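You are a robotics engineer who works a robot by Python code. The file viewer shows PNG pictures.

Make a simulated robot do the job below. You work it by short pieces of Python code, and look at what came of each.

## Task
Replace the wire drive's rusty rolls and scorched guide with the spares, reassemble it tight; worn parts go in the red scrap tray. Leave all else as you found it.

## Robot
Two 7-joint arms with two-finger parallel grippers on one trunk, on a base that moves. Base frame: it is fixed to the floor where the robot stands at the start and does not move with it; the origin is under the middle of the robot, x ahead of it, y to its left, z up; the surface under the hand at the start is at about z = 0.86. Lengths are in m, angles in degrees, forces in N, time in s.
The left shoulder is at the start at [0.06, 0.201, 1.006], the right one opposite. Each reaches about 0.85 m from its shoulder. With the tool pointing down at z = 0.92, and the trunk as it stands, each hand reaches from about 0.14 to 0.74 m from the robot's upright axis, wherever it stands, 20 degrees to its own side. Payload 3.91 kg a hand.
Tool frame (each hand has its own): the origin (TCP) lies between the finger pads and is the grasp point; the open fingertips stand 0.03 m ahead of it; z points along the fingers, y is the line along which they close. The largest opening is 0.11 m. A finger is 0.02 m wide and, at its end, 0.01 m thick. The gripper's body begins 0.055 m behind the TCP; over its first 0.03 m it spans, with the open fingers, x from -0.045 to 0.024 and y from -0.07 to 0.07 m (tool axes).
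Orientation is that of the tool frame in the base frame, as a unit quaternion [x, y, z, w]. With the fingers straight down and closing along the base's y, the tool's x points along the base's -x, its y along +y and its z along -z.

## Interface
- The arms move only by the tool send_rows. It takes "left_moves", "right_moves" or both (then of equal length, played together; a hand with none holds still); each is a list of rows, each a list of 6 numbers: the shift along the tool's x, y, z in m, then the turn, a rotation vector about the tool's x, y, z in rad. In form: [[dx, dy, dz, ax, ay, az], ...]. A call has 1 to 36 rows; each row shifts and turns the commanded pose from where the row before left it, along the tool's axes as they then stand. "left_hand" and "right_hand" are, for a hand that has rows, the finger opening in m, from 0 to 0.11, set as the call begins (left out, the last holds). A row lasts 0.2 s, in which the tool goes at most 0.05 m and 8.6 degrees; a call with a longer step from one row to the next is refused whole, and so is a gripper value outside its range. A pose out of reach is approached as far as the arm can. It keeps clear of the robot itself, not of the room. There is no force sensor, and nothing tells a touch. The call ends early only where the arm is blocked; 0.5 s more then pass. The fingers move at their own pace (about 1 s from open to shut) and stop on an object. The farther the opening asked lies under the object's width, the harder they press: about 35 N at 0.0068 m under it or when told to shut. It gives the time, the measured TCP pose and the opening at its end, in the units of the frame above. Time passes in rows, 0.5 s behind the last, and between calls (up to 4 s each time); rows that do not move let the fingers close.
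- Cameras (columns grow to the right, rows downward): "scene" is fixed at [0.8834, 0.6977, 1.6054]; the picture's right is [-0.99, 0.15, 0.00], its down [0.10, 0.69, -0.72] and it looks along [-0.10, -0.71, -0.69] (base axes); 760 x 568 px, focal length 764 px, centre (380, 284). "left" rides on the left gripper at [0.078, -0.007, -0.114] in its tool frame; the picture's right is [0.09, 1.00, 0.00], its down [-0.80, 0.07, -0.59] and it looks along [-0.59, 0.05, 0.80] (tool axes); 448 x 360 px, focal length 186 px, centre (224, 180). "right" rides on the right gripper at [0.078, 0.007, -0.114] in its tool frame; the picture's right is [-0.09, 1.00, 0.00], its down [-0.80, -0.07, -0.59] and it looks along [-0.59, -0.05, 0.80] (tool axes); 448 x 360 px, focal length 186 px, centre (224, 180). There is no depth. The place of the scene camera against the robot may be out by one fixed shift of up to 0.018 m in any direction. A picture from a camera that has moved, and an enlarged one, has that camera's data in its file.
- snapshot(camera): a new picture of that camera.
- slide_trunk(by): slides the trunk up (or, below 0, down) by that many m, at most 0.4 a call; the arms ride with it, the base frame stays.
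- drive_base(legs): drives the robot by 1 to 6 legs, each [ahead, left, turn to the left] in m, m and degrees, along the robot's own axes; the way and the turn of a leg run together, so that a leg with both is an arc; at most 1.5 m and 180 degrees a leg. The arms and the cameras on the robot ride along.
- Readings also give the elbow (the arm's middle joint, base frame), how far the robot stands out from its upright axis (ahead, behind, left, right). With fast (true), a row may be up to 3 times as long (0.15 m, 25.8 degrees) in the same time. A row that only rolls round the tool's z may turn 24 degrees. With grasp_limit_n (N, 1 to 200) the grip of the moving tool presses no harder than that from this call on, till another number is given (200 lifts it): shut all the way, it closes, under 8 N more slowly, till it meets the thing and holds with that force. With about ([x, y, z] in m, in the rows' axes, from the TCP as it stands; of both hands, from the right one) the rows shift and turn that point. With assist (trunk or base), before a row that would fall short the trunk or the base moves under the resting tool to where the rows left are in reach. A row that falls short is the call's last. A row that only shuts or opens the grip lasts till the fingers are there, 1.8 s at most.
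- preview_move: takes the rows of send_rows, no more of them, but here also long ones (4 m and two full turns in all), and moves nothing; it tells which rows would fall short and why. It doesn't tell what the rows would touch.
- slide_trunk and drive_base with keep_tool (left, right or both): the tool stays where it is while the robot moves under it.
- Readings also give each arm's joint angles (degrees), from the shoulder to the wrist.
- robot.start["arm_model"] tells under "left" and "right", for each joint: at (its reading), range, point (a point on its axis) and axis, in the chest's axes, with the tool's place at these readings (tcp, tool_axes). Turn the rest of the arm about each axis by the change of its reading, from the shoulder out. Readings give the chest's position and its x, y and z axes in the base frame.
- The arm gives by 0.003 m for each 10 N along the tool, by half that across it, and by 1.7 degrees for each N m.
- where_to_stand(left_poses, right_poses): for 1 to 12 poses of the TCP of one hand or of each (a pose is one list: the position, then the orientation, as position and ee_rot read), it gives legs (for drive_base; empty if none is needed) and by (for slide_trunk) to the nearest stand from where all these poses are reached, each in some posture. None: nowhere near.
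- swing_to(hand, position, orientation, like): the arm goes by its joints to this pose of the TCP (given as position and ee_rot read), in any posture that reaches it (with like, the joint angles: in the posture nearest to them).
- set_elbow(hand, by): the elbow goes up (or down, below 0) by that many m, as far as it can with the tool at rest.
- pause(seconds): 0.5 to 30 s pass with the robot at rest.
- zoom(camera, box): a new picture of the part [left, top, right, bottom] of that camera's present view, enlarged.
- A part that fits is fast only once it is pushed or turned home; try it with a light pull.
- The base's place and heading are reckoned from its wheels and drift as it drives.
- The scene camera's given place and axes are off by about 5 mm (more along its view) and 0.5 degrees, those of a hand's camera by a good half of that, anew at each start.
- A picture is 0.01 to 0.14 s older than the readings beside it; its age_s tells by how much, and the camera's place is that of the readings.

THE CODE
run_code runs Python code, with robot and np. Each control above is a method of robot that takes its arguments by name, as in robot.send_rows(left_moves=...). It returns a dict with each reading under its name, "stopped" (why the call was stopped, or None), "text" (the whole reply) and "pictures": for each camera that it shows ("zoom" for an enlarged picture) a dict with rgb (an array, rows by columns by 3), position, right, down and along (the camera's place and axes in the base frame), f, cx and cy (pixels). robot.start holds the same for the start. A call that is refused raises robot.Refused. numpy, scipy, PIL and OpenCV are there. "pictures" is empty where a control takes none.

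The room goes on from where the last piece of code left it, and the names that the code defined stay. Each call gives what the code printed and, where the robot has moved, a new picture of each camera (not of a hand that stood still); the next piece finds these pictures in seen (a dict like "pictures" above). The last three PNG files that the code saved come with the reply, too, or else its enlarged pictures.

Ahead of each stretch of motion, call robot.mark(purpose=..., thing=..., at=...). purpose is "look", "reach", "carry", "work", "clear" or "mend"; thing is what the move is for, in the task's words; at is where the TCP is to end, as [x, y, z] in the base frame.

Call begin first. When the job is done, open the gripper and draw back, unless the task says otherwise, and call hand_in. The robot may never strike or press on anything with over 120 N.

Request:
begin()

```text
The code runs in /workdir/runs/start0.
time_s: 0.0
left_position: [0.3573, 0.1216, 1.1865]
left_ee_rot: [-0.001, 1.0, 0.0, 0.0]
left_opening: 0.1099
left_joint angles: [-35.0, 8.2, 0.0, 81.8, -16.7, 101.4, 33.3]
left_elbow: [0.1005, 0.2935, 1.3312]
right_position: [0.443, -0.1622, 1.1082]
right_ee_rot: [0.0, 1.0, 0.0, -0.001]
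right_opening: 0.11
right_joint angles: [-17.5, 17.0, 3.9, 81.7, -19.8, 89.0, 23.1]
right_elbow: [0.1543, -0.2843, 1.3226]
trunk travel left (down, up): [-0.45, 0.14]
robot x, y, heading: [0.0014, -0.0009, -0.2]
stands out: [0.492, 0.287, 0.368, 0.357]
chest position: [0.0023, 0.0006, 1.0059]
chest axes: [[1.0, 0.0, -0.0014], [0.0, 1.0, 0.0001], [0.0014, -0.0001, 1.0]]
at 0 s; pictures: scene, right, left
```

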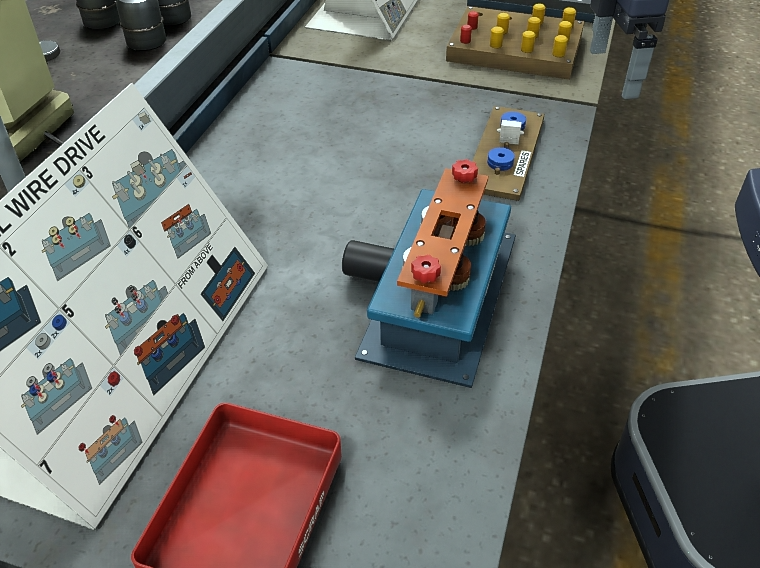

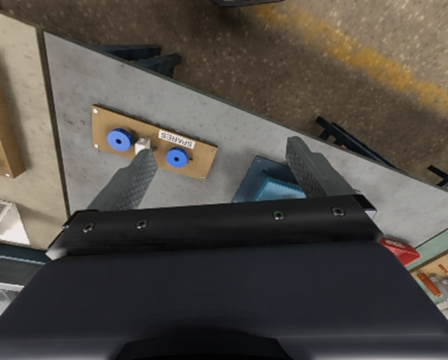

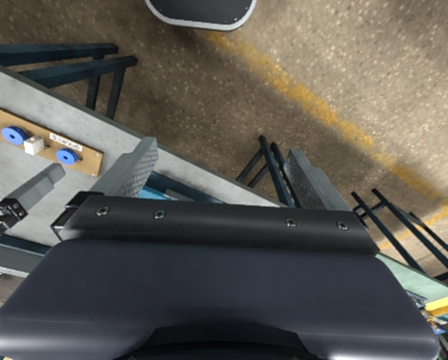

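```python
from PIL import Image
import json
def show(p,name,scale=1):
    im=Image.fromarray(np.asarray(p['rgb']).astype(np.uint8))
    if scale!=1: im=im.resize((int(im.width*scale),int(im.height*scale)),Image.LANCZOS)
    im.save(name)
Z={}
for n,b in dict(drive=[330,140,540,400],spares=[460,90,560,210],board=[0,70,280,540]).items():
    r=robot.zoom(camera='scene',box=b)
    Z[n]=r['pictures']['zoom']
    print(n,Z[n]['rgb'].shape,{k:v for k,v in Z[n].items() if k!='rgb'})
    show(Z[n],n+'.png')
print(robot.start.keys())
print({k:(v if k!='pictures' else None) for k,v in robot.start.items()})
```

```text
drive (568, 760, 3) {'position': array([0.8834, 0.6977, 1.6054]), 'right': array([-0.9893,  0.146 ,  0.    ]), 'down': array([ 0.1015,  0.6874, -0.7192]), 'along': array([-0.105 , -0.7115, -0.6948]), 'f': 1667.9, 'cx': 259.8, 'cy': 314.6, 'age_s': 0.09}
spares (568, 760, 3) {'position': array([0.8834, 0.6977, 1.6054]), 'right': array([-0.9893,  0.146 ,  0.    ]), 'down': array([ 0.1015,  0.6874, -0.7192]), 'along': array([-0.105 , -0.7115, -0.6948]), 'f': 3613.8, 'cx': -235.3, 'cy': 918.3, 'age_s': 0.09}
board (568, 760, 3) {'position': array([0.8834, 0.6977, 1.6054]), 'right': array([-0.9893,  0.146 ,  0.    ]), 'down': array([ 0.1015,  0.6874, -0.7192]), 'along': array([-0.105 , -0.7115, -0.6948]), 'f': 922.7, 'cx': 459.2, 'cy': 258.6, 'age_s': 0.09}
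dict_keys(['stopped', 'text', 'time_s', 'left_position', 'left_ee_rot', 'left_opening', 'left_joint angles', 'left_elbow', 'right_position', 'right_ee_rot', 'right_opening', 'right_joint angles', 'right_elbow', 'trunk travel left (down, up)', 'robot x, y, heading', 'stands out', 'chest position', 'chest axes', 'pictures', 'arm_model'])
{'stopped': None, 'text': 'time_s: 0.0\nleft_position: [0.3573, 0.1216, 1.1865]\nleft_ee_rot: [-0.001, 1.0, 0.0, 0.0]\nleft_opening: 0.1099\nleft_joint angles: [-35.0, 8.2, 0.0, 81.8, -16.7, 101.4, 33.3]\nleft_elbow: [0.1005, 0.2935, 1.3312]\nright_position: [0.443, -0.1622, 1.1082]\nright_ee_rot: [0.0, 1.0, 0.0, -0.001]\nright_opening: 0.11\nright_joint angles: [-17.5, 17.0, 3.9, 81.7, -19.8, 89.0, 23.1]\nright_elbow: [0.1543, -0.2843, 1.3226]\ntrunk travel left (down, up): [-0.45, 0.14]\nrobot x, y, heading: [0.0014, -0.0009, -0.2]\nstands out: [0.492, 0.287, 0.368, 0.357]\nchest position: [0.0023, 0.0006, 1.0059]\nchest axes: [[1.0, 0.0, -0.0014], [0.0, 1.0, 0.0001], [0.0014, -0.0001, 1.0]]', 'time_s': 0.0, 'left_position': [0.3573, 0.1216, 1.1865], 'left_ee_rot': [-0.001, 1.0, 0.0, 0.0], 'left_opening': 0.1099, 'left_joint angles': [-35.0, 8.2, 0.0, 81.8, -16.7, 101.4, 33.3], 'left_elbow': [0.1005, 0.2935, 1.3312], 'right_position': [0.443, -0.1622, 1.1082], 'right_ee_rot': [0.0, 1.0, 0.0, -0.001], 'right_opening': 0.11, 'right_joint angles': [-17.5, 17.0, 3.9, 81.7, -19.8, 89.0, 23.1], 'right_elbow': [0.1543, -0.2843, 1.3226], 'trunk travel left (down, up)': [-0.45, 0.14], 'robot x, y, heading': [0.0014, -0.0009, -0.2], 'stands out': [0.492, 0.287, 0.368, 0.357], 'chest position': [0.0023, 0.0006, 1.0059], 'chest axes': [[1.0, 0.0, -0.0014], [0.0, 1.0, 0.0001], [0.0014, -0.0001, 1.0]], 'pictures': None, 'arm_model': {'left': {'at': [-35.0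, 8.17, -0.04, 81.78, -16.67, 101.35, 33.29], 'range': [[-129.0, 129.0], [-84.0, 118.0], [-147.0, 147.0], [2.0, 152.0], [-164.0, 164.0], [-115.0, 115.0], [-172.0, 172.0]], 'point': [[0.0588, 0.1463, -0.1509], [0.0586, 0.2015, 0.0003], [0.0702, 0.2281, 0.0974], [0.0975, 0.2903, 0.3241], [0.1792, 0.2366, 0.3439], [0.3531, 0.1225, 0.386], [0.3532, 0.1225, 0.316]], 'axis': [[-0.0013, 0.343, 0.9394], [0.574, 0.7694, -0.2801], [-0.1151, -0.2629, -0.958], [0.5734, 0.7699, -0.2801], [-0.8193, 0.538, -0.1985], [0.5487, 0.836, 0.0011], [-0.002, 0.0, 1.0]], 'slides': [False, False, False, False, False, False, False], 'tcp': [0.3535, 0.1225, 0.181], 'tool_axes': [[-1.0, -0.0002, -0.002], [-0.0002, 1.0, 0.0], [0.002, 0.0, -1.0]]}, 'right': {'at': [-17.54, 17.02, 3.92, 81.7, -19.75, 88.95, 23.07], 'range': [[-129.0, 129.0], [-84.0, 118.0], [-147.0, 147.0], [2.0, 152.0], [-164.0, 164.0], [-115.0, 115.0], [-172.0, 172.0]], 'point': [[0.0588, -0.1462, -0.1509], [0.0586, -0.2014, 0.0003], [0.0867, -0.2262, 0.0945], [0.1525, -0.2842, 0.3143], [0.2443, -0.2451, 0.3126], [0.4395, -0.162, 0.3091], [0.4396, -0.162, 0.2391]], 'axis': [[0.0013, 0.3429, -0.9394], [-0.3018, 0.8957, 0.3265], [0.2778, -0.245, 0.9289], [-0.3634, 0.8683, 0.3377], [0.92, 0.3915, -0.0166], [-0.3916, 0.9201, -0.0003], [0.0017, 0.0004, -1.0]], 'slides': [False, False, False, False, False, False, False], 'tcp': [0.4398, -0.1619, 0.1041], 'tool_axes': [[-1.0, 0.0003, -0.0017], [0.0003, 1.0, 0.0004], [0.0017, 0.0004, -1.0]]}}}
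at 0 s; pictures: drive.png, spares.png, board.png
```

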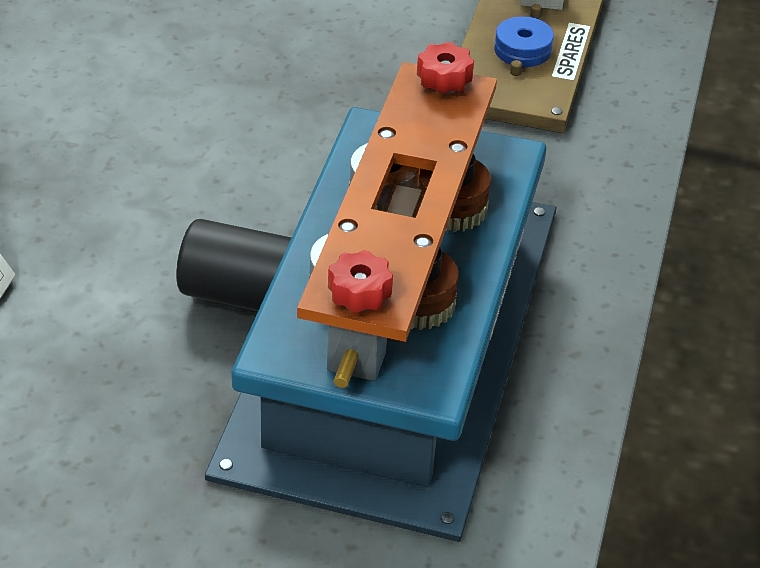

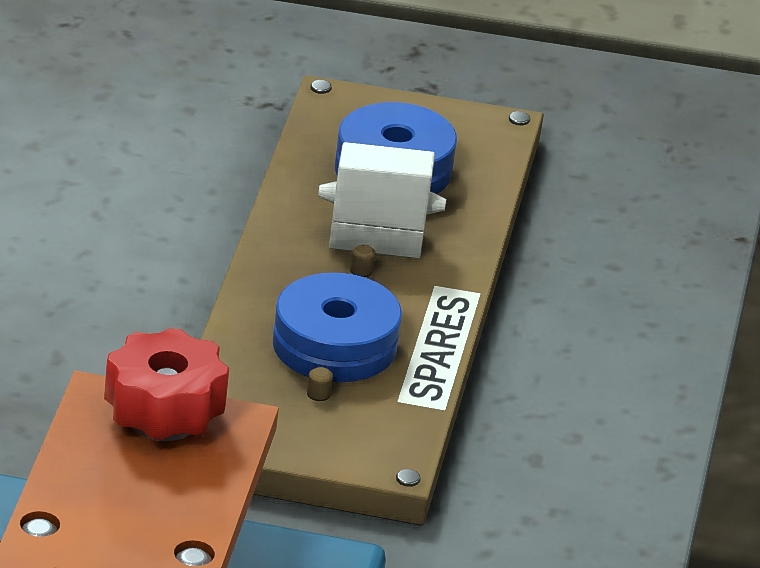

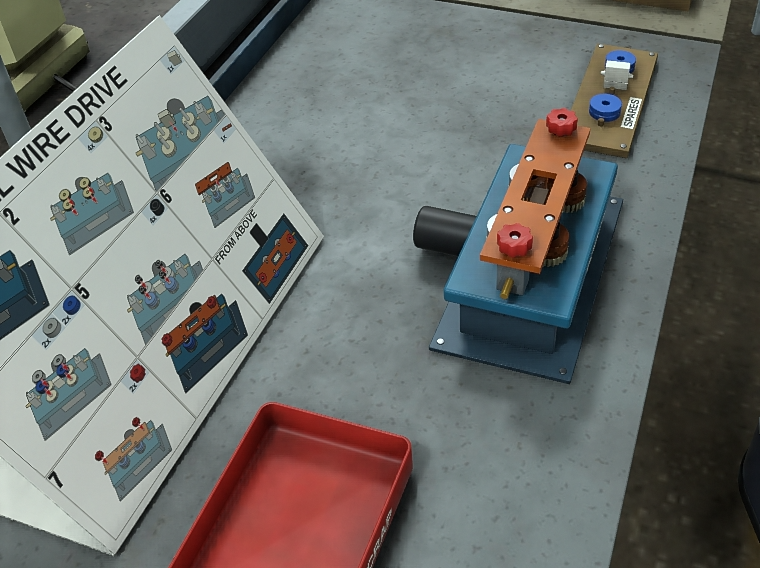

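```python
for n,b in dict(b1=[100,100,230,230],b2=[0,180,150,300],b3=[0,300,130,440]).items():
    r=robot.zoom(camera='scene',box=b)
    Z[n]=r['pictures']['zoom']
    show(Z[n],n+'.png')
```

```text
at 0 s; pictures: b1.png, b2.png, b3.png
```

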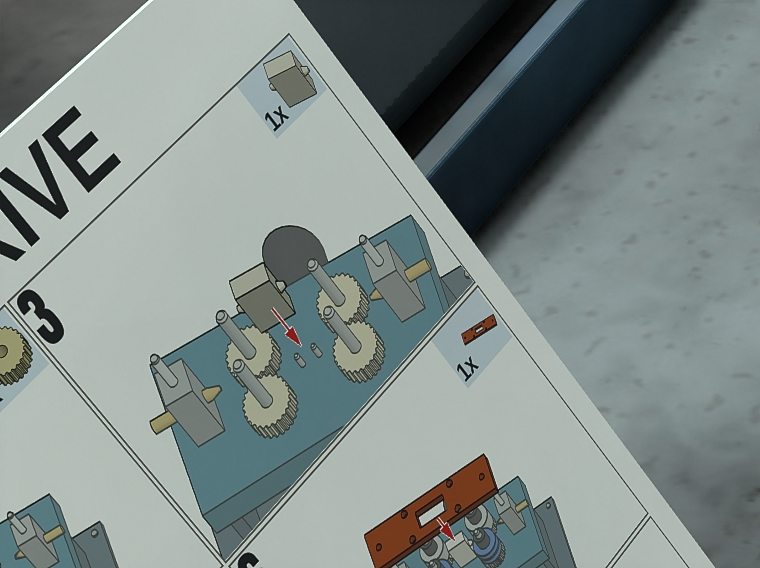

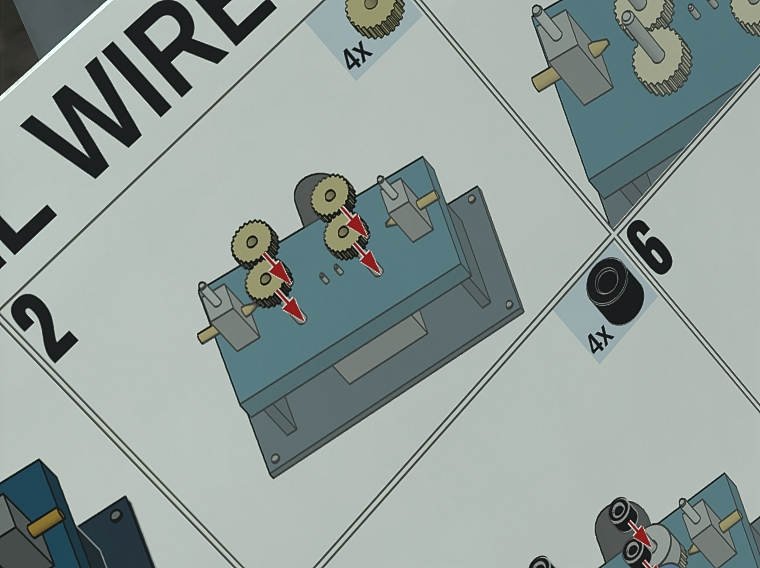

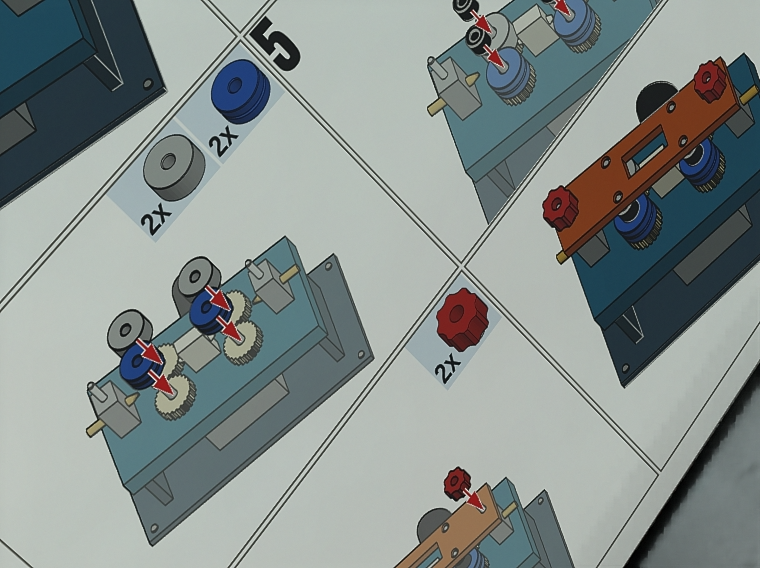

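```python
for n,b in dict(b4=[95,230,200,350],b5=[130,170,275,400],b6=[40,360,190,500]).items():
    r=robot.zoom(camera='scene',box=b)
    Z[n]=r['pictures']['zoom']
    show(Z[n],n+'.png')
```

```text
at 0 s; pictures: b4.png, b5.png, b6.png
```

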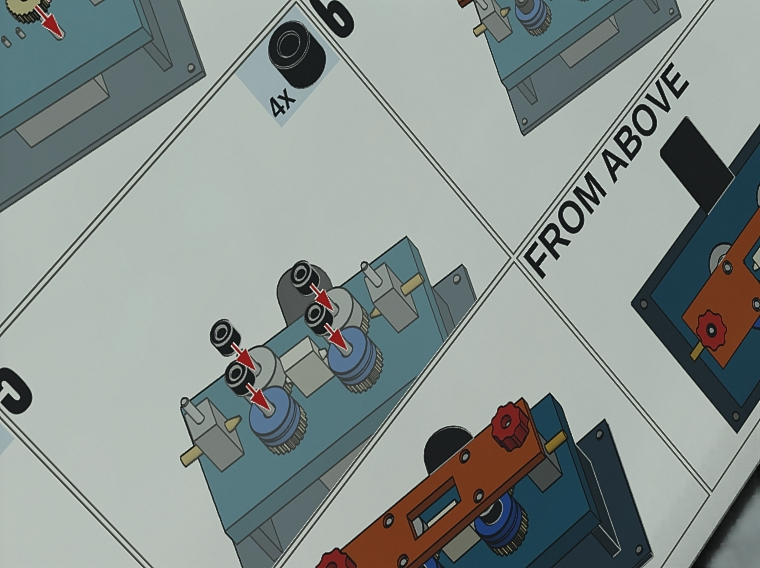

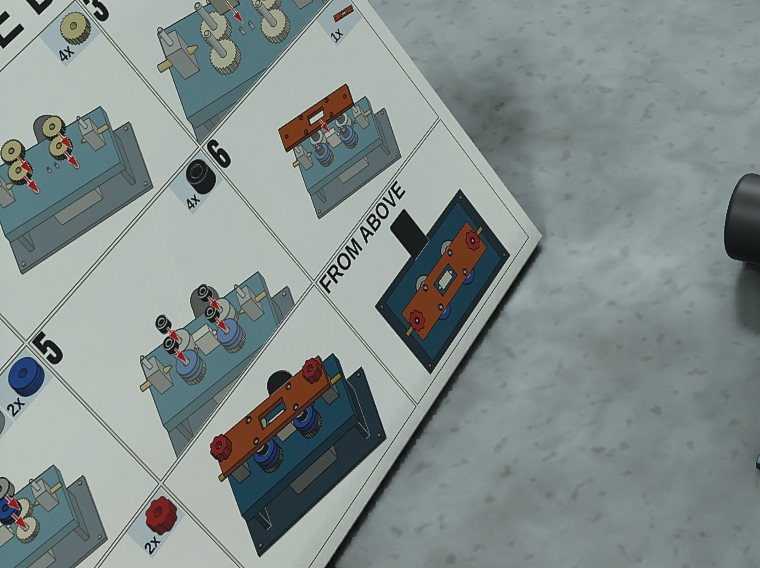

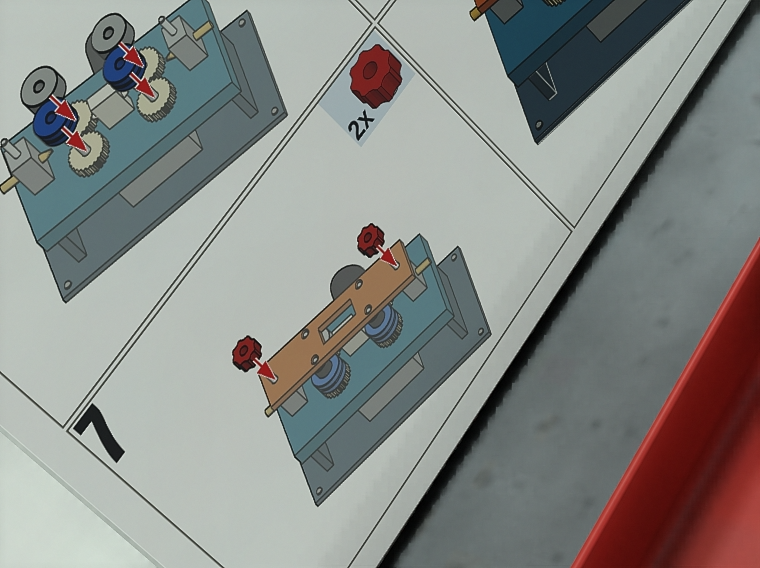

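```python
for n,b in dict(d1=[390,235,490,325],d2=[410,150,510,250],d3=[400,195,500,290]).items():
    r=robot.zoom(camera='scene',box=b)
    Z[n]=r['pictures']['zoom']
    print(n,{k:v for k,v in Z[n].items() if k in('f','cx','cy')})
    show(Z[n],n+'.png')
```

```text
d1 {'f': 4818.3, 'cx': 1.3, 'cy': 309.2}
d2 {'f': 4336.5, 'cx': -74.4, 'cy': 761.1}
d3 {'f': 4564.7, 'cx': -38.5, 'cy': 532.1}
at 0 s; pictures: d1.png, d2.png, d3.png
```

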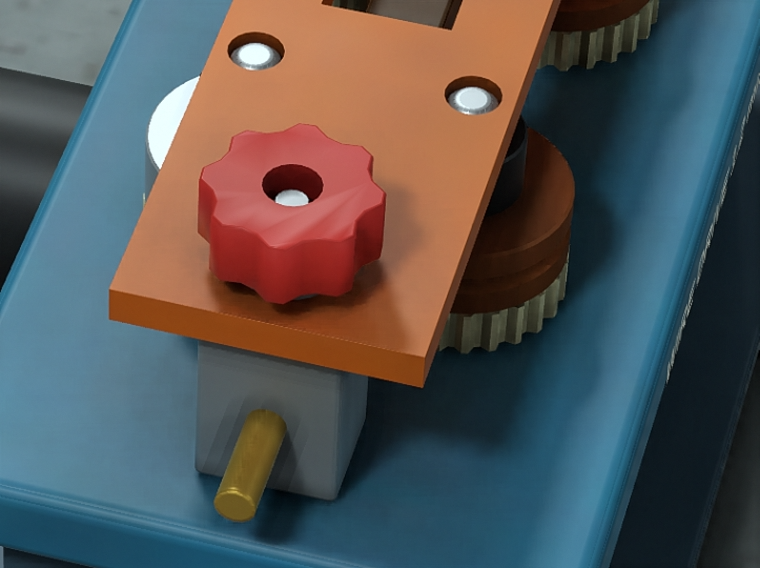

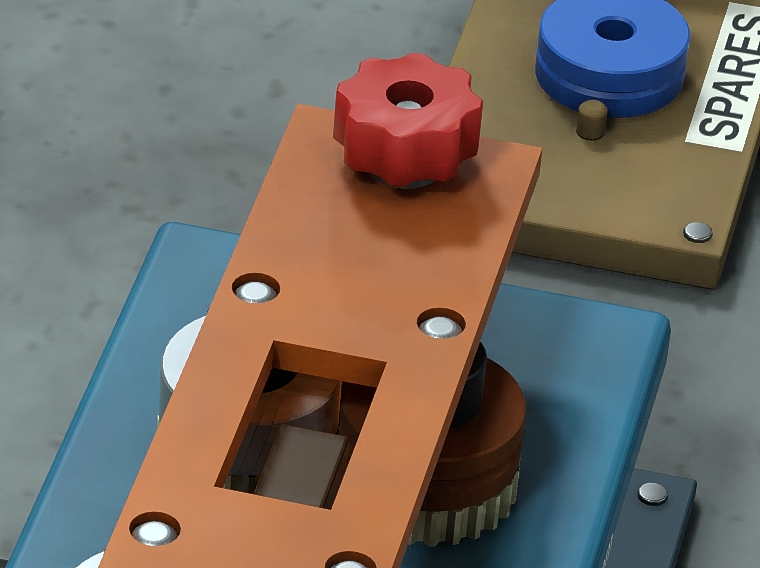

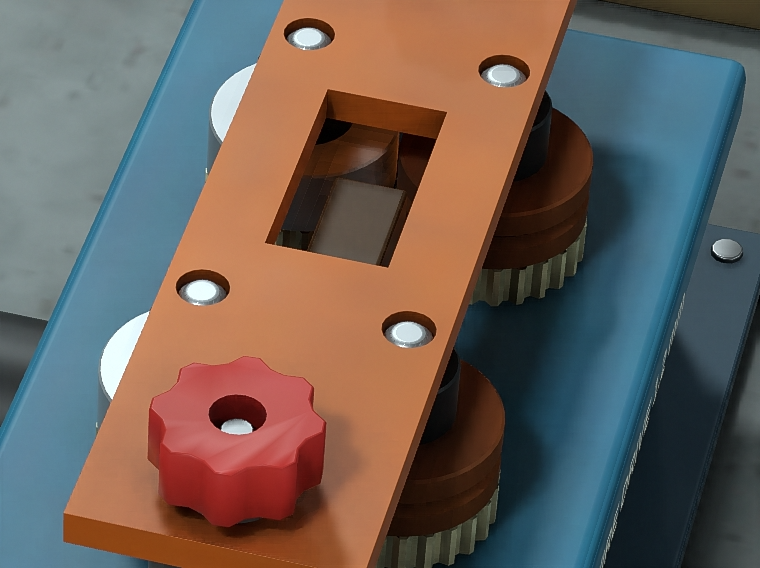

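```python
def ray(p,u,v):
    d=np.asarray(p['along'])+np.asarray(p['right'])*(u-p['cx'])/p['f']+np.asarray(p['down'])*(v-p['cy'])/p['f']
    return np.asarray(p['position'],float),d/np.linalg.norm(d)
def onz(p,u,v,z):
    o,d=ray(p,u,v); return o+d*(z-o[2])/d[2]
def proj(p,X):
    d=np.asarray(X,float)-p['position']; a=d@p['along']
    return np.array([p['cx']+p['f']*(d@p['right'])/a,p['cy']+p['f']*(d@p['down'])/a])
def tri(obs):
    A=np.zeros((3,3));b=np.zeros(3);rs=[]
    for p,u,v in obs:
        o,d=ray(p,u,v);M=np.eye(3)-np.outer(d,d);A+=M;b+=M@o;rs.append((M,o))
    X=np.linalg.solve(A,b)
    return X,[round(float(np.linalg.norm(M@(X-o))),4) for M,o in rs]
np.set_printoptions(precision=4,suppress=True)
S0=robot.start['pictures']
for k,p in S0.items(): print(k,{a:b for a,b in p.items() if a!='rgb'})
Z['r1']=robot.zoom(camera='right',box=[80,90,230,200])['pictures']['zoom'];show(Z['r1'],'r1.png')
Z['r2']=robot.zoom(camera='right',box=[210,130,330,220])['pictures']['zoom'];show(Z['r2'],'r2.png')
Z['l1']=robot.zoom(camera='left',box=[0,100,120,200])['pictures']['zoom'];show(Z['l1'],'l1.png')
for k in ['r1','r2','l1']: print(k,{a:b for a,b in Z[k].items() if a!='rgb'},Z[k]['rgb'].shape)
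```

```text
scene {'position': array([0.8834, 0.6977, 1.6054]), 'right': array([-0.9893,  0.146 ,  0.    ]), 'down': array([ 0.1015,  0.6874, -0.7192]), 'along': array([-0.105 , -0.7115, -0.6948]), 'f': 763.5, 'cx': 380.0, 'cy': 284.0, 'age_s': 0.09}
right {'position': array([ 0.364 , -0.1557,  1.222 ]), 'right': array([0.0893, 0.996 , 0.0005]), 'down': array([ 0.8019, -0.0722,  0.5932]), 'along': array([ 0.5908, -0.0526, -0.805 ]), 'f': 186.2, 'cx': 224.0, 'cy': 180.0, 'age_s': 0.081}
left {'position': array([0.2791, 0.117 , 1.2994]), 'right': array([-0.0883,  0.9961,  0.0004]), 'down': array([0.8009, 0.0707, 0.5947]), 'along': array([ 0.5923,  0.0529, -0.804 ]), 'f': 186.2, 'cx': 224.0, 'cy': 180.0, 'age_s': 0.107}
r1 {'position': array([ 0.364 , -0.1557,  1.222 ]), 'right': array([0.0893, 0.996 , 0.0005]), 'down': array([ 0.8019, -0.0722,  0.5932]), 'along': array([ 0.5908, -0.0526, -0.805 ]), 'f': 556.0, 'cx': 430.1, 'cy': 284.5, 'age_s': 0.081} (360, 448, 3)
r2 {'position': array([ 0.364 , -0.1557,  1.222 ]), 'right': array([0.0893, 0.996 , 0.0005]), 'down': array([ 0.8019, -0.0722,  0.5932]), 'along': array([ 0.5908, -0.0526, -0.805 ]), 'f': 695.0, 'cx': 52.3, 'cy': 198.7, 'age_s': 0.081} (360, 448, 3)
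l1 {'position': array([0.2791, 0.117 , 1.2994]), 'right': array([-0.0883,  0.9961,  0.0004]), 'down': array([0.8009, 0.0707, 0.5947]), 'along': array([ 0.5923,  0.0529, -0.804 ]), 'f': 670.1, 'cx': 806.4, 'cy': 288.0, 'age_s': 0.107} (360, 448, 3)
at 0 s; pictures: r1.png, r2.png, l1.png
```

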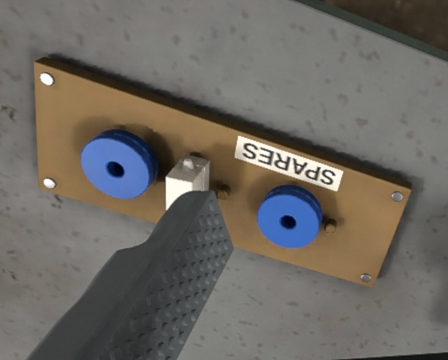

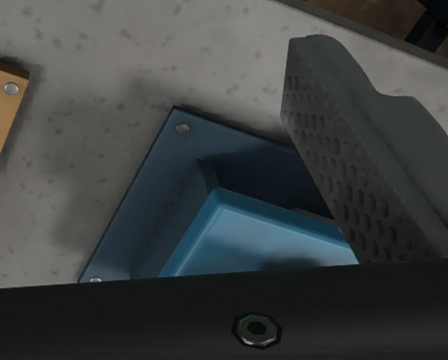

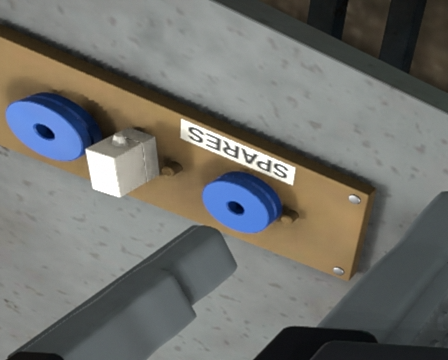

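```python
sp=Z['spares']
pts={
 'blueNear':[(sp,339,307),(Z['r1'],288,222),(Z['l1'],236,208)],
 'blueFar':[(sp,397,133),(Z['r1'],115,169),(Z['l1'],44,131)],
 'scr_nr':[(sp,408,476),(Z['r1'],397,196),(Z['l1'],355,198)],
 'scr_fr':[(sp,519,117),(Z['r1'],47,78)],
 'scr_fl':[(sp,320,86),(Z['r1'],49,183)],
 'peg1':[(sp,320,373),(Z['r1'],331,227),(Z['l1'],287,217)],
 'peg2':[(sp,363,251),(Z['r1'],223,193),(Z['l1'],168,171)],
 'basescr':[(Z['d2'],652,492),(Z['r2'],182,127)],
 'deckc':[(Z['d2'],666,317),(Z['r2'],219,192)],
}
for k,v in pts.items():
    print(k,tri(v), tri(v[1:]) if len(v)>2 else '')
```

```text
blueNear (array([ 0.543 , -0.2642,  0.9037]), [0.0139, 0.0042, 0.0132]) (array([ 0.5578, -0.2762,  0.8708]), [0.0011, 0.0011])
blueFar (array([ 0.4958, -0.3624,  0.9047]), [0.015, 0.0038, 0.0135]) (array([ 0.5088, -0.3859,  0.8667]), [0.0018, 0.0018])
scr_nr (array([ 0.5375, -0.1911,  0.8885]), [0.0133, 0.0039, 0.0134]) (array([ 0.5501, -0.1963,  0.8579]), [0.0007, 0.0007])
scr_fr (array([ 0.4422, -0.386 ,  0.9017]), [0.0082, 0.0082]) 
scr_fl (array([ 0.5069, -0.422 ,  0.8973]), [0.0088, 0.0088]) 
peg1 (array([ 0.5542, -0.2394,  0.8949]), [0.0147, 0.004, 0.0134]) (array([ 0.5677, -0.2477,  0.864 ]), [0.0004, 0.0004])
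peg2 (array([ 0.5224, -0.3046,  0.8965]), [0.0147, 0.0045, 0.0131]) (array([ 0.5351, -0.3194,  0.8629]), [0.0017, 0.0017])
basescr (array([ 0.5733, -0.1042,  0.8857]), [0.0059, 0.0059]) 
deckc (array([ 0.5775, -0.0963,  0.9467]), [0.0082, 0.0082])
at 0 s; pictures: none, as the robot has not moved
```

```python
Z['g']=robot.zoom(camera='scene',box=[560,0,700,110])['pictures']['zoom'];show(Z['g'],'g.png')
Z['t']=robot.zoom(camera='scene',box=[100,380,380,568])['pictures']['zoom'];show(Z['t'],'t.png')
show(S0['right'],'r0.png',2)
sc=S0['scene']
for y in (0.055,-0.055):
    print(proj(Z['g'],[0.443,-0.1622+y,1.1082-0.03]))
for n,(u,v,z) in dict(knobA=(425,264,1.0),knobB=(465,167,1.0),e1=(598,105,0.86),e2=(497,568,0.86),back1=(272,57,0.86),tray1=(220,405,0.9),tray2=(341,432,0.9),tray3=(133,555,0.9),board1=(267,268,0.86),board2=(95,528,0.86),motor=(345,258,0.92)).items():
    print(n,onz(sc,u,v,z))
```

```text
[362.2389 590.8843]
[209.012  375.0265]
knobA [0.7348 0.0521 1.    ]
knobB [ 0.6445 -0.1314  1.    ]
e1 [ 0.3008 -0.4795  0.86  ]
e2 [0.7139 0.362  0.86  ]
back1 [ 0.8908 -0.7537  0.86  ]
tray1 [0.9867 0.1455 0.9   ]
tray2 [0.854  0.2024 0.9   ]
tray3 [1.0698 0.3155 0.9   ]
board1 [ 0.9265 -0.122   0.86  ]
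board2 [1.1226 0.2573 0.86  ]
motor [ 0.8189 -0.0606  0.92  ]
at 0 s; pictures: g.png, t.png, r0.png
```

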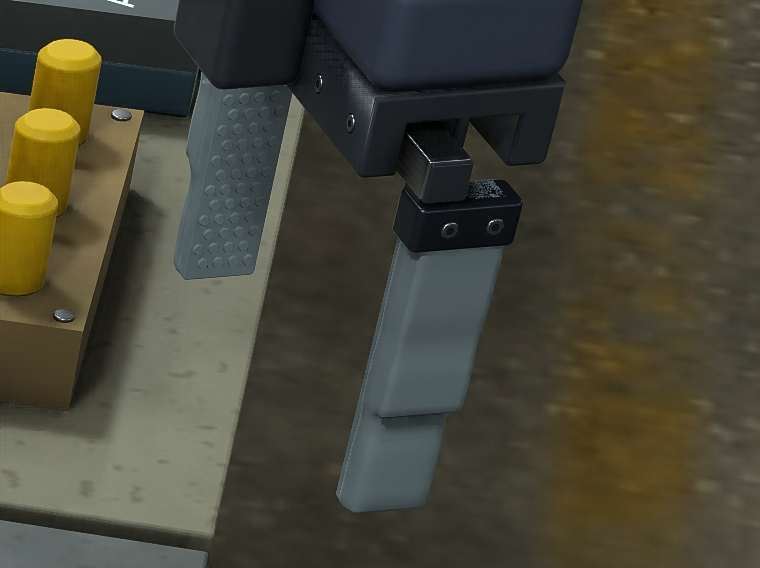

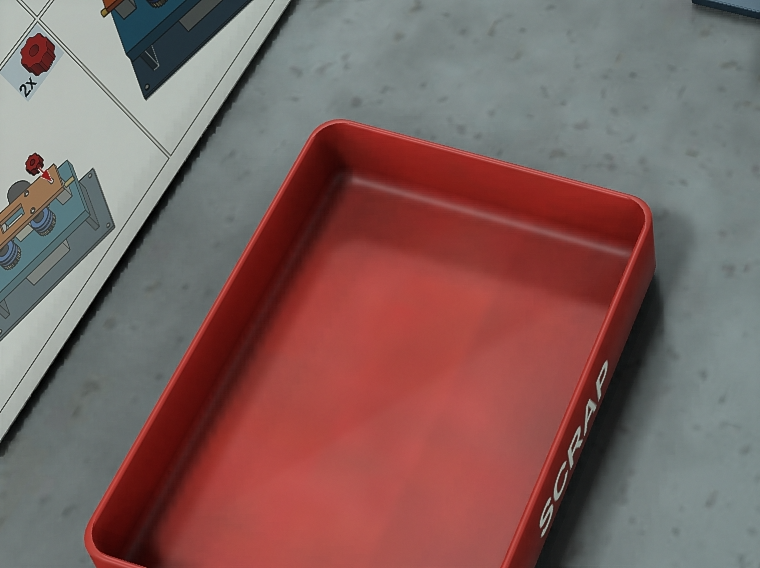

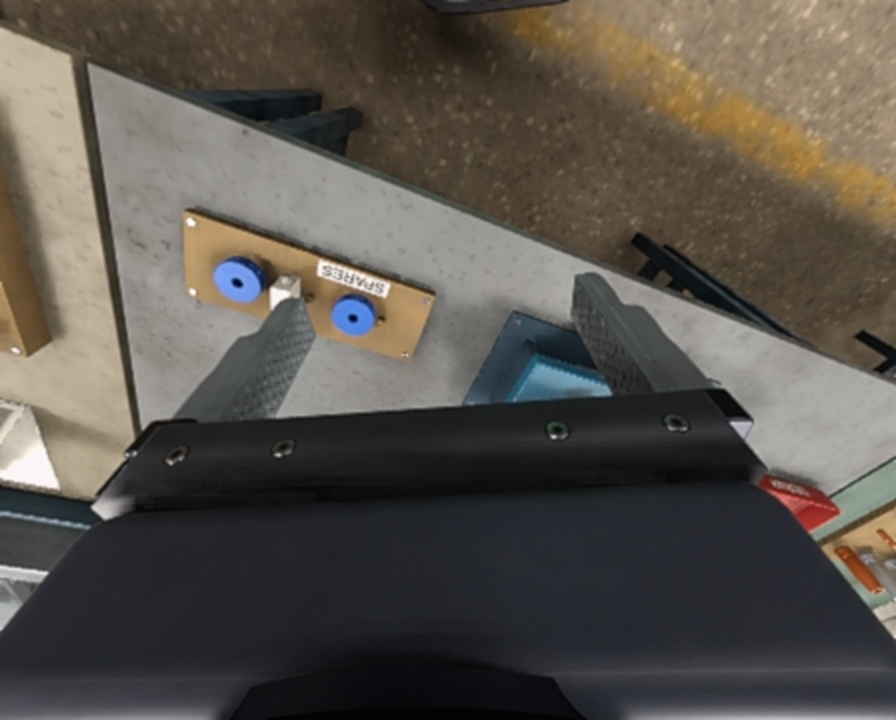

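```python
from scipy.spatial.transform import Rotation as Rot
from scipy.optimize import least_squares
def camR(p):
    R=np.stack([p['right'],p['down'],p['along']],1).astype(float)
    U,_,Vt=np.linalg.svd(R); return U@Vt
def corr(p,c):
    "c: rotvec(3), shift(3), both in the camera's own axes"
    R=camR(p); R2=R@Rot.from_rotvec(c[:3]).as_matrix()
    q=dict(p); q['position']=np.asarray(p['position'])+R@c[3:6]
    q['right'],q['down'],q['along']=R2[:,0],R2[:,1],R2[:,2]
    return q
camof={id(Z['r1']):'right',id(Z['r2']):'right',id(Z['l1']):'left',id(S0['right']):'right',id(S0['left']):'left'}
pts['tc']=[(Z['g'],207,552),(S0['right'],44.5,32)]
pts['scr_nl']=[(Z['r1'],366,278),(Z['l1'],338,270)]
names=list(pts)
X0=np.array([tri(pts[k])[0] for k in names])
known=[(Z['g'],218,277,[0.443,-0.2172,1.0782]),(Z['g'],388,509,[0.443,-0.0972,1.0782])]
def res(x):
    C=dict(scene=x[:6],left=x[6:12],right=x[12:18]);X=x[18:].reshape(-1,3);r=[]
    for k,P in zip(names,X):
        for p,u,v in pts[k]:
            q=corr(p,C[camof.get(id(p),'scene')]); r+=list((proj(q,P)-[u,v])/(1.0 if p['f']<1000 else 2.0))
    for p,u,v,P in known: r+=list((proj(corr(p,C['scene']),P)-[u,v])/5)
    r+=list(C['scene'][:3]/0.007)+list(C['scene'][3:]/0.011)
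    for h in('left','right'): r+=list(C[h][:3]/0.004)+list(C[h][3:]/0.0025)
    D=dict(zip(names,X))
    r+=[(D['blueNear'][2]-D['blueFar'][2])/0.0003]+[(D['scr_nr'][2]-D[k][2])/0.0003 for k in('scr_fr','scr_fl','scr_nl')]
    return np.array(r)
s=least_squares(res,np.r_[np.zeros(18),X0.ravel()],x_scale=0.01)
print(s.cost);print(s.x[:18].reshape(3,6))
for k,P in zip(names,s.x[18:].reshape(-1,3)):print(k,P)
C0=dict(scene=s.x[:6],left=s.x[6:12],right=s.x[12:18])
```

```text
14.79072102244203
[[-0.0025 -0.0075  0.0016  0.006   0.0221  0.0006]
 [-0.001  -0.0042  0.001  -0.0017  0.0004 -0.0021]
 [ 0.0019  0.0023  0.003   0.0003  0.0015  0.0024]]
blueNear [ 0.5485 -0.2683  0.8869]
blueFar [ 0.4999 -0.3703  0.8869]
scr_nr [ 0.5432 -0.1929  0.8717]
scr_fr [ 0.4446 -0.3964  0.8717]
scr_fl [ 0.5116 -0.4294  0.8717]
peg1 [ 0.56   -0.2426  0.8784]
peg2 [ 0.5273 -0.3104  0.8789]
basescr [ 0.5811 -0.0964  0.865 ]
deckc [ 0.5858 -0.0877  0.9279]
tc [ 0.3289 -0.4241  0.8603]
scr_nl [ 0.6106 -0.2262  0.8717]
at 0 s; pictures: none, as the robot has not moved
```

```python
cz={k:corr(Z[k],C0['scene']) for k in ['drive','d1','d2','d3','spares','t']}; scc=corr(sc,C0['scene'])
d=cz['drive']
b1=onz(d,539,211,0.865);b2=onz(d,447,517,0.865);b3=onz(d,226,464,0.865)
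print(b1,b2,b3,np.linalg.norm(b1-b2),np.linalg.norm(b2-b3))
cen=(b1+b3)/2; tv=(b2-b1)/np.linalg.norm(b2-b1); nv=np.array([tv[1],-tv[0],0]); print(cen,tv,np.degrees(np.arctan2(nv[1],nv[0])),(b3-b2)@tv)
def TN(P): return np.array([(P-cen)@tv,(P-cen)@nv,P[2]])
for z in (0.97,0.975,0.98,0.985,0.99):
    print(z,[TN(onz(d,u,v,z))[:2] for u,v in [(298,310),(406,332),(496,79),(403,63)]])
for z in (0.995,1.0,1.005,1.01):
    print(z,TN(onz(cz['d1'],293,182,z)),TN(onz(cz['d2'],410,93,z)))
for z in (0.925,0.93):
    print(z,[TN(onz(d,u,v,z))[:2] for u,v in [(233,375),(460,425),(545,143),(352,108)]])
for n,(u,v,z) in dict(e1=(598,105,0.86),e2=(497,568,0.86),back1=(272,57,0.86),tray1=(220,405,0.9),tray2=(341,432,0.9),tray3=(133,555,0.9),board1=(267,268,0.86),board2=(95,528,0.86),motor=(345,258,0.89),base=(617,430,0.3),base2=(617,430,0.2)).items():
    print(n,onz(scc,u,v,z),TN(onz(scc,u,v,z)))
for k,P in zip(names,s.x[18:].reshape(-1,3)):print(k,TN(P))
```

```text
[ 0.5809 -0.0959  0.865 ] [0.6988 0.149  0.865 ] [0.8149 0.0927 0.865 ] 0.27179777048682896 0.12901325876443537
[ 0.6979 -0.0016  0.865 ] [0.4338 0.901  0.    ] -25.70632988726696 -0.0003324156965058214
0.97 [array([0.1069, 0.0313]), array([ 0.106 , -0.0278]), array([-0.128 , -0.0273]), array([-0.1275,  0.0322])]
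0.975 [array([0.1118, 0.0299]), array([ 0.111 , -0.0288]), array([-0.1211, -0.0282]), array([-0.1206,  0.0307])]
0.98 [array([0.1168, 0.0284]), array([ 0.116 , -0.0297]), array([-0.1142, -0.0292]), array([-0.1137,  0.0293])]
0.985 [array([0.1218, 0.027 ]), array([ 0.121 , -0.0307]), array([-0.1073, -0.0301]), array([-0.1068,  0.0278])]
0.99 [array([0.1268, 0.0256]), array([ 0.126 , -0.0316]), array([-0.1005, -0.0311]), array([-0.1   ,  0.0264])]
0.995 [0.0934 0.0011 0.995 ] [-0.1062  0.0013  0.995 ]
1.0 [ 0.0987 -0.0001  1.    ] [-0.0992  0.0001  1.    ]
1.005 [ 0.104  -0.0013  1.005 ] [-0.0922 -0.0012  1.005 ]
1.01 [ 0.1093 -0.0026  1.01  ] [-0.0852 -0.0024  1.01  ]
0.925 [array([0.1221, 0.0637]), array([ 0.1213, -0.0638]), array([-0.1315, -0.0625]), array([-0.1308,  0.0649])]
0.93 [array([0.1266, 0.0621]), array([ 0.1258, -0.0644]), array([-0.1251, -0.0631]), array([-0.1244,  0.0633])]
e1 [ 0.3239 -0.4306  0.86  ] [-0.5488 -0.151   0.86  ]
e2 [0.7205 0.3861 0.86  ] [ 0.3591 -0.1479  0.86  ]
back1 [ 0.8978 -0.701   0.86  ] [-0.5435  0.4834  0.86  ]
tray1 [0.9874 0.1755 0.9   ] [0.2851 0.184  0.9   ]
tray2 [0.8576 0.2311 0.9   ] [0.279  0.0429 0.9   ]
tray3 [1.0681 0.3415 0.9   ] [0.4697 0.1847 0.9   ]
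board1 [ 0.93   -0.0861  0.86  ] [0.0245 0.2458 0.86  ]
board2 [1.1206 0.2841 0.86  ] [0.4408 0.2569 0.86  ]
motor [ 0.822  -0.0575  0.89  ] [0.0034 0.136  0.89  ]
base [ 0.2861 -0.112   0.3   ] [-0.2781 -0.3232  0.3   ]
base2 [ 0.24   -0.1761  0.2   ] [-0.3558 -0.3369  0.2   ]
blueNear [-0.3051 -0.019   0.8869]
blueFar [-0.4181 -0.0185  0.8869]
scr_nr [-0.2395 -0.0565  0.8717]
scr_fr [-0.4656 -0.057   0.8717]
scr_fl [-0.4662  0.0176  0.8717]
peg1 [-0.277  -0.0198  0.8784]
peg2 [-0.3522 -0.0198  0.8789]
basescr [-0.136  -0.0641  0.865 ]
deckc [-0.1262 -0.0637  0.9279]
tc [-0.5407 -0.1492  0.8603]
scr_nl [-0.2402  0.0188  0.8717]
at 0 s; pictures: none, as the robot has not moved
```

```python
goal=cen-0.47*nv; th=np.radians(-25.7)
dxy=goal[:2]-np.array([0.0014,-0.0009]); dth=th-np.radians(-0.2)
a=-(dth/2+np.radians(-0.2)); leg=np.array([[np.cos(a),-np.sin(a)],[np.sin(a),np.cos(a)]])@dxy/(np.sin(dth/2)/(dth/2))
print(goal,leg)
Rz=Rot.from_euler('z',th)
robot.mark(purpose='reach',thing='wire drive',at=list(np.r_[goal[:2],0]+Rz.apply([0.443,-0.162,1.108])))
r=robot.drive_base(legs=[[float(leg[0]),float(leg[1]),float(np.degrees(dth))]])
print(r['text'])
last=r
```

```text
[0.2744 0.2023 0.865 ] [0.2224 0.2613]
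time_s: 2.6
left_position: [0.6489, 0.1661, 1.1856]
left_ee_rot: [0.221, 0.975, 0.0, -0.001]
left_opening: 0.1099
left_joint angles: [-35.0, 8.2, -0.1, 81.7, -16.6, 101.4, 33.2]
left_elbow: [0.4856, 0.425, 1.3281]
right_position: [0.6041, -0.1279, 1.1072]
right_ee_rot: [0.221, 0.975, 0.0, -0.001]
right_opening: 0.11
right_joint angles: [-17.5, 17.1, 3.9, 81.6, -19.7, 89.0, 23.0]
right_elbow: [0.2881, -0.1145, 1.3194]
trunk travel left (down, up): [-0.45, 0.14]
robot x, y, heading: [0.273, 0.2072, -25.4]
stands out: [0.493, 0.287, 0.368, 0.357]
chest position: [0.2753, 0.2094, 1.0065]
chest axes: [[0.9024, -0.4309, -0.0016], [0.4309, 0.9024, 0.0], [0.0015, -0.0007, 1.0]]
at 3 s; pictures: scene, right, left
```

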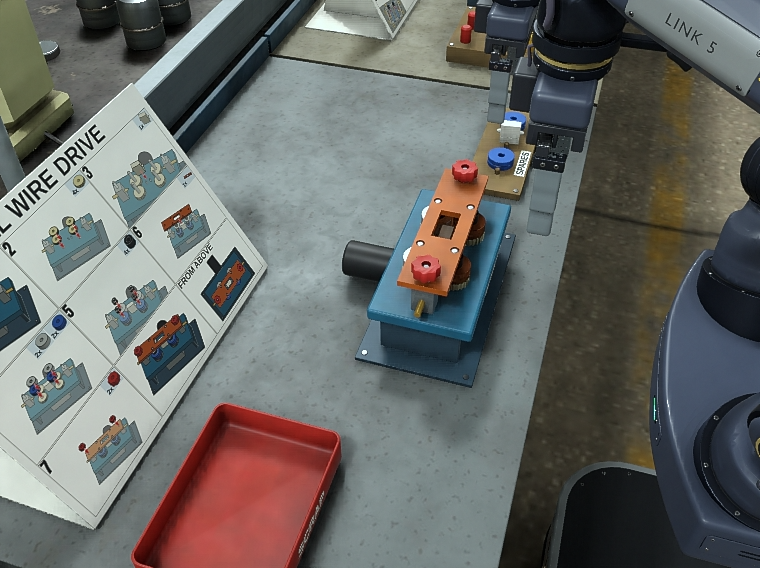

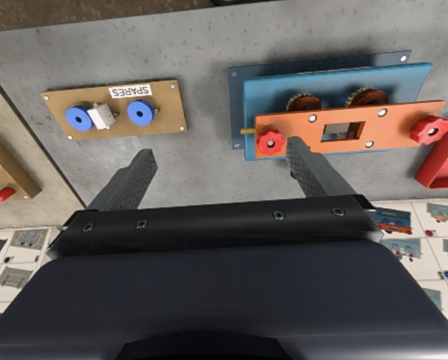

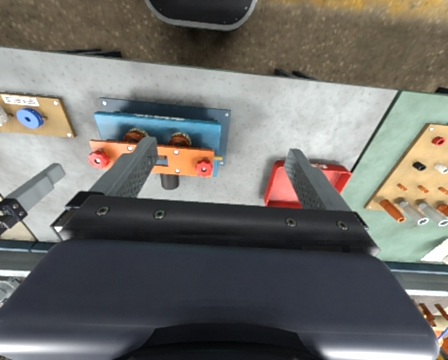

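```python
import cv2
SIZE=dict(scene=(760,568),left=(448,360),right=(448,360))
def mosaic(cam,box,k=6):
    "stitched k-times enlarged picture of box; returns picture dict"
    W,H=SIZE[cam]; l,t,r_,b=box
    w,h=W/k,H/k
    nx=max(1,int(np.ceil((r_-l)/(w-2)))); ny=max(1,int(np.ceil((b-t)/(h-2))))
    base=robot.snapshot(camera=cam)['pictures'][cam]
    out=np.zeros((int(round((b-t)*k)),int(round((r_-l)*k)),3),np.uint8)
    F=base['f']*k; CX=(base['cx']-l)*k; CY=(base['cy']-t)*k
    for i in range(nx):
        for j in range(ny):
            x0=min(max(l-1+i*(w-2),0),W-w); y0=min(max(t-1+j*(h-2),0),H-h)
            z=robot.zoom(camera=cam,box=[x0,y0,x0+w,y0+h])['pictures']['zoom']
            sc_=F/z['f']
            M=np.array([[sc_,0,CX-sc_*z['cx']+0.5*sc_-0.5],[0,sc_,CY-sc_*z['cy']+0.5*sc_-0.5]])
            im=cv2.warpAffine(np.asarray(z['rgb']).astype(np.uint8),M,(out.shape[1],out.shape[0]),flags=cv2.INTER_CUBIC,borderMode=cv2.BORDER_REPLICATE)
            m=cv2.warpAffine(np.ones((H,W),np.uint8),M,(out.shape[1],out.shape[0]),flags=cv2.INTER_NEAREST)
            out[m>0]=im[m>0]
    p={a:np.asarray(base[a],float) for a in('position','right','down','along')}
    p.update(rgb=out,f=F,cx=CX,cy=CY,cam=cam)
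    return p
M={}
M['R1']=mosaic('right',[220,40,448,180]); show(M['R1'],'R1.png')
M['L1']=mosaic('left',[80,85,240,195]); show(M['L1'],'L1.png')
M['S1']=mosaic('scene',[345,150,525,395],k=5); show(M['S1'],'S1.png')
```

```text
at 3 s; pictures: R1.png, L1.png, S1.png
```

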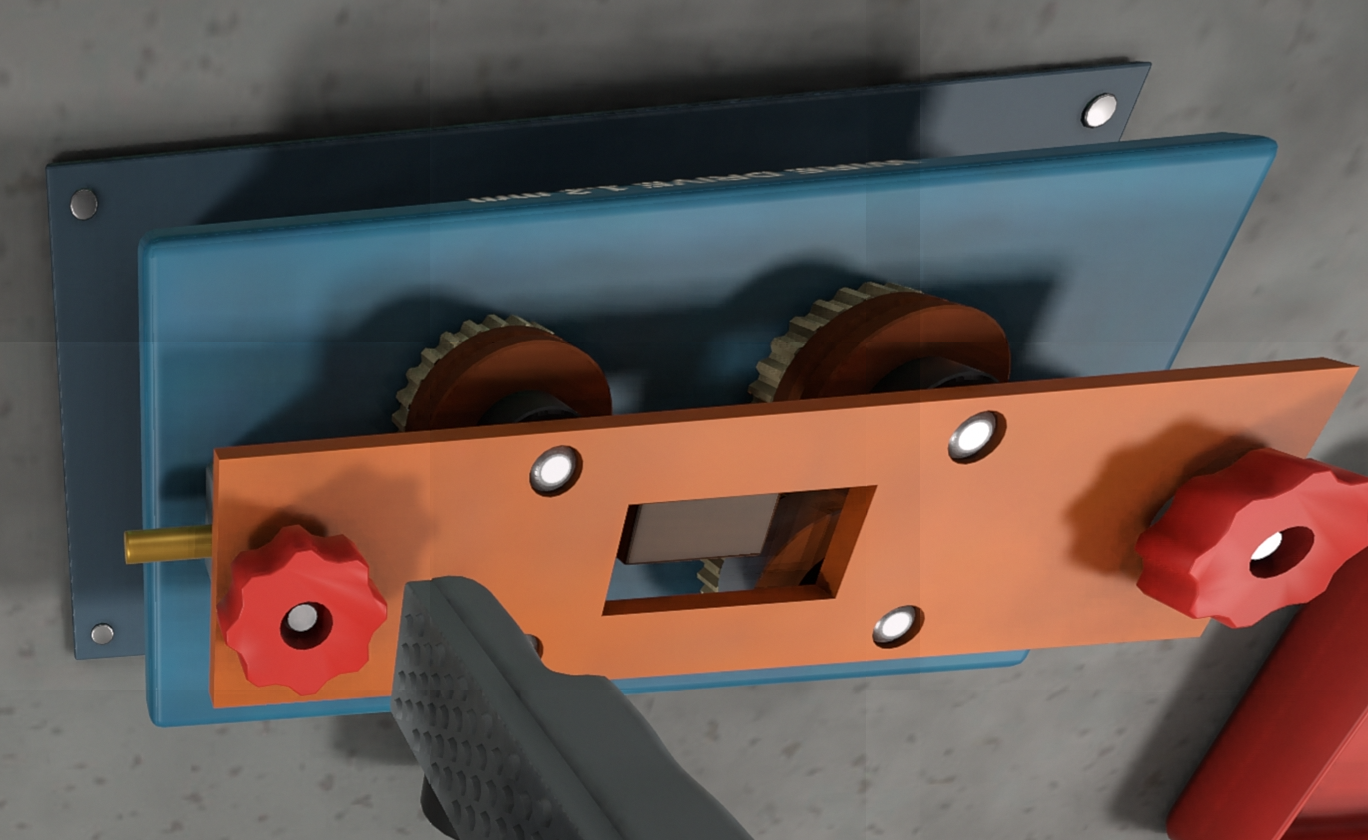

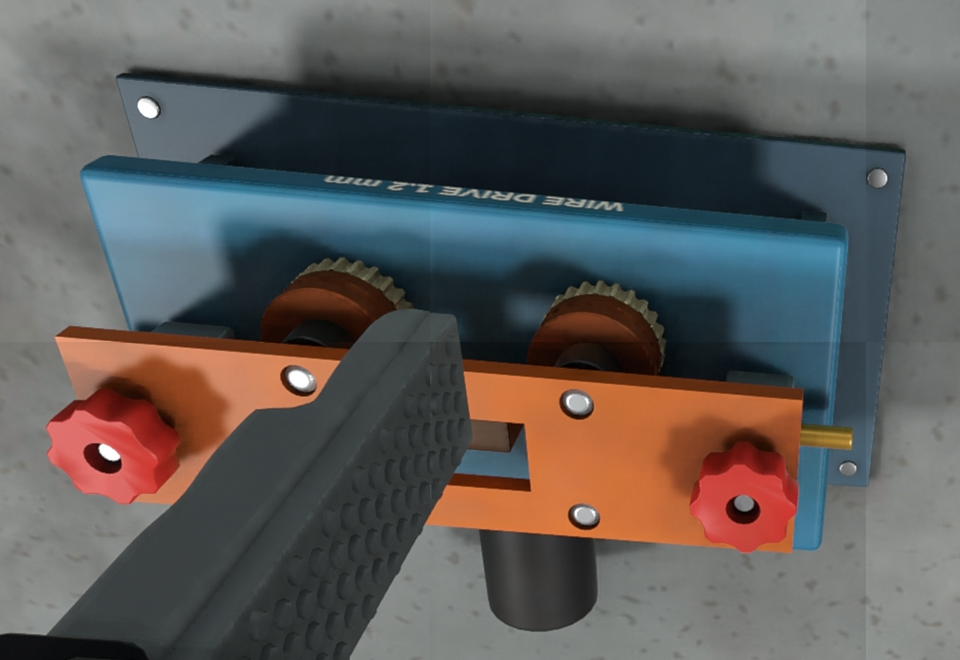

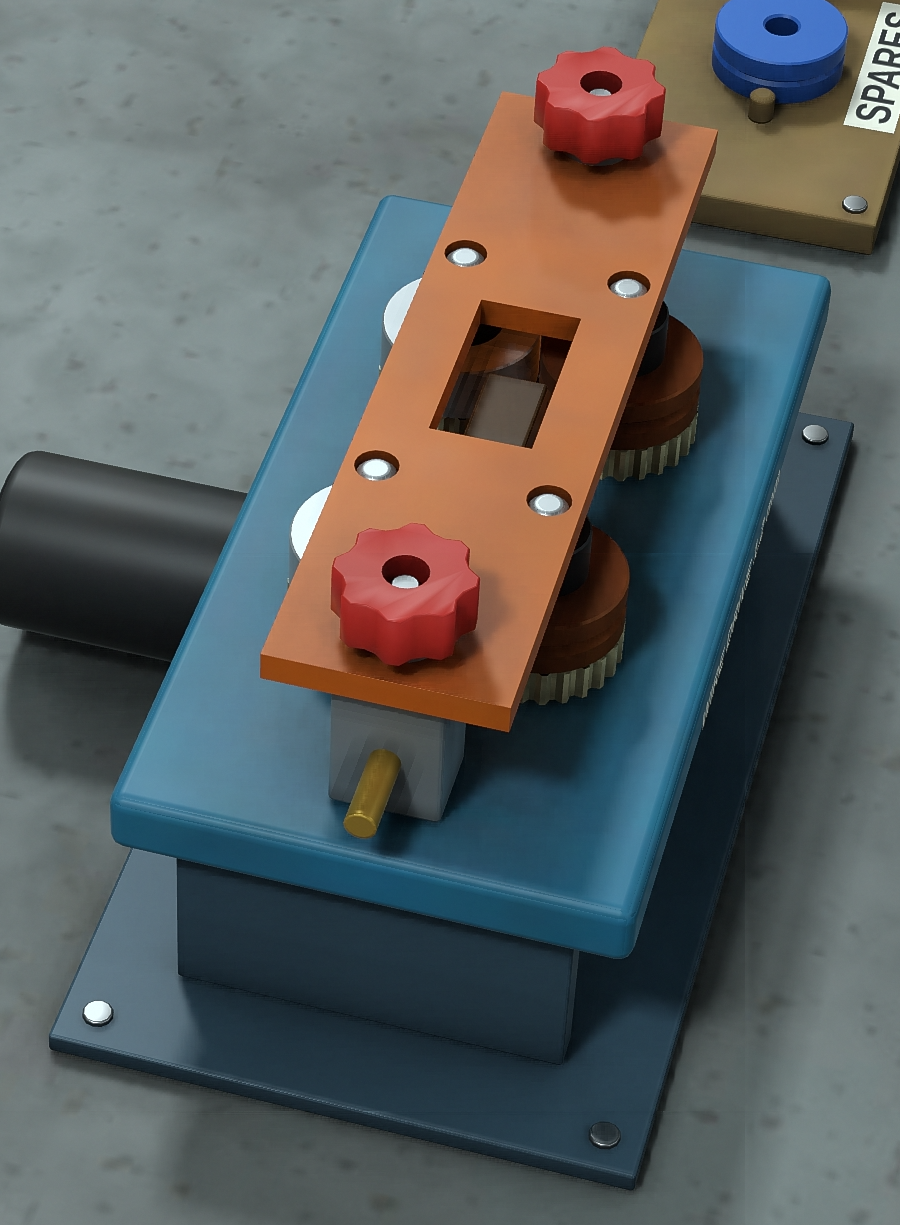

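```python
M['R1s']=mosaic('right',[30,70,200,150]); show(M['R1s'],'R1s.png')
M['L1s']=mosaic('left',[0,85,90,150]); show(M['L1s'],'L1s.png')
M['S1g']=mosaic('scene',[470,60,600,245],k=6); show(M['S1g'],'S1g.png')
rd1=last
```

```text
at 3 s; pictures: R1s.png, L1s.png, S1g.png
```

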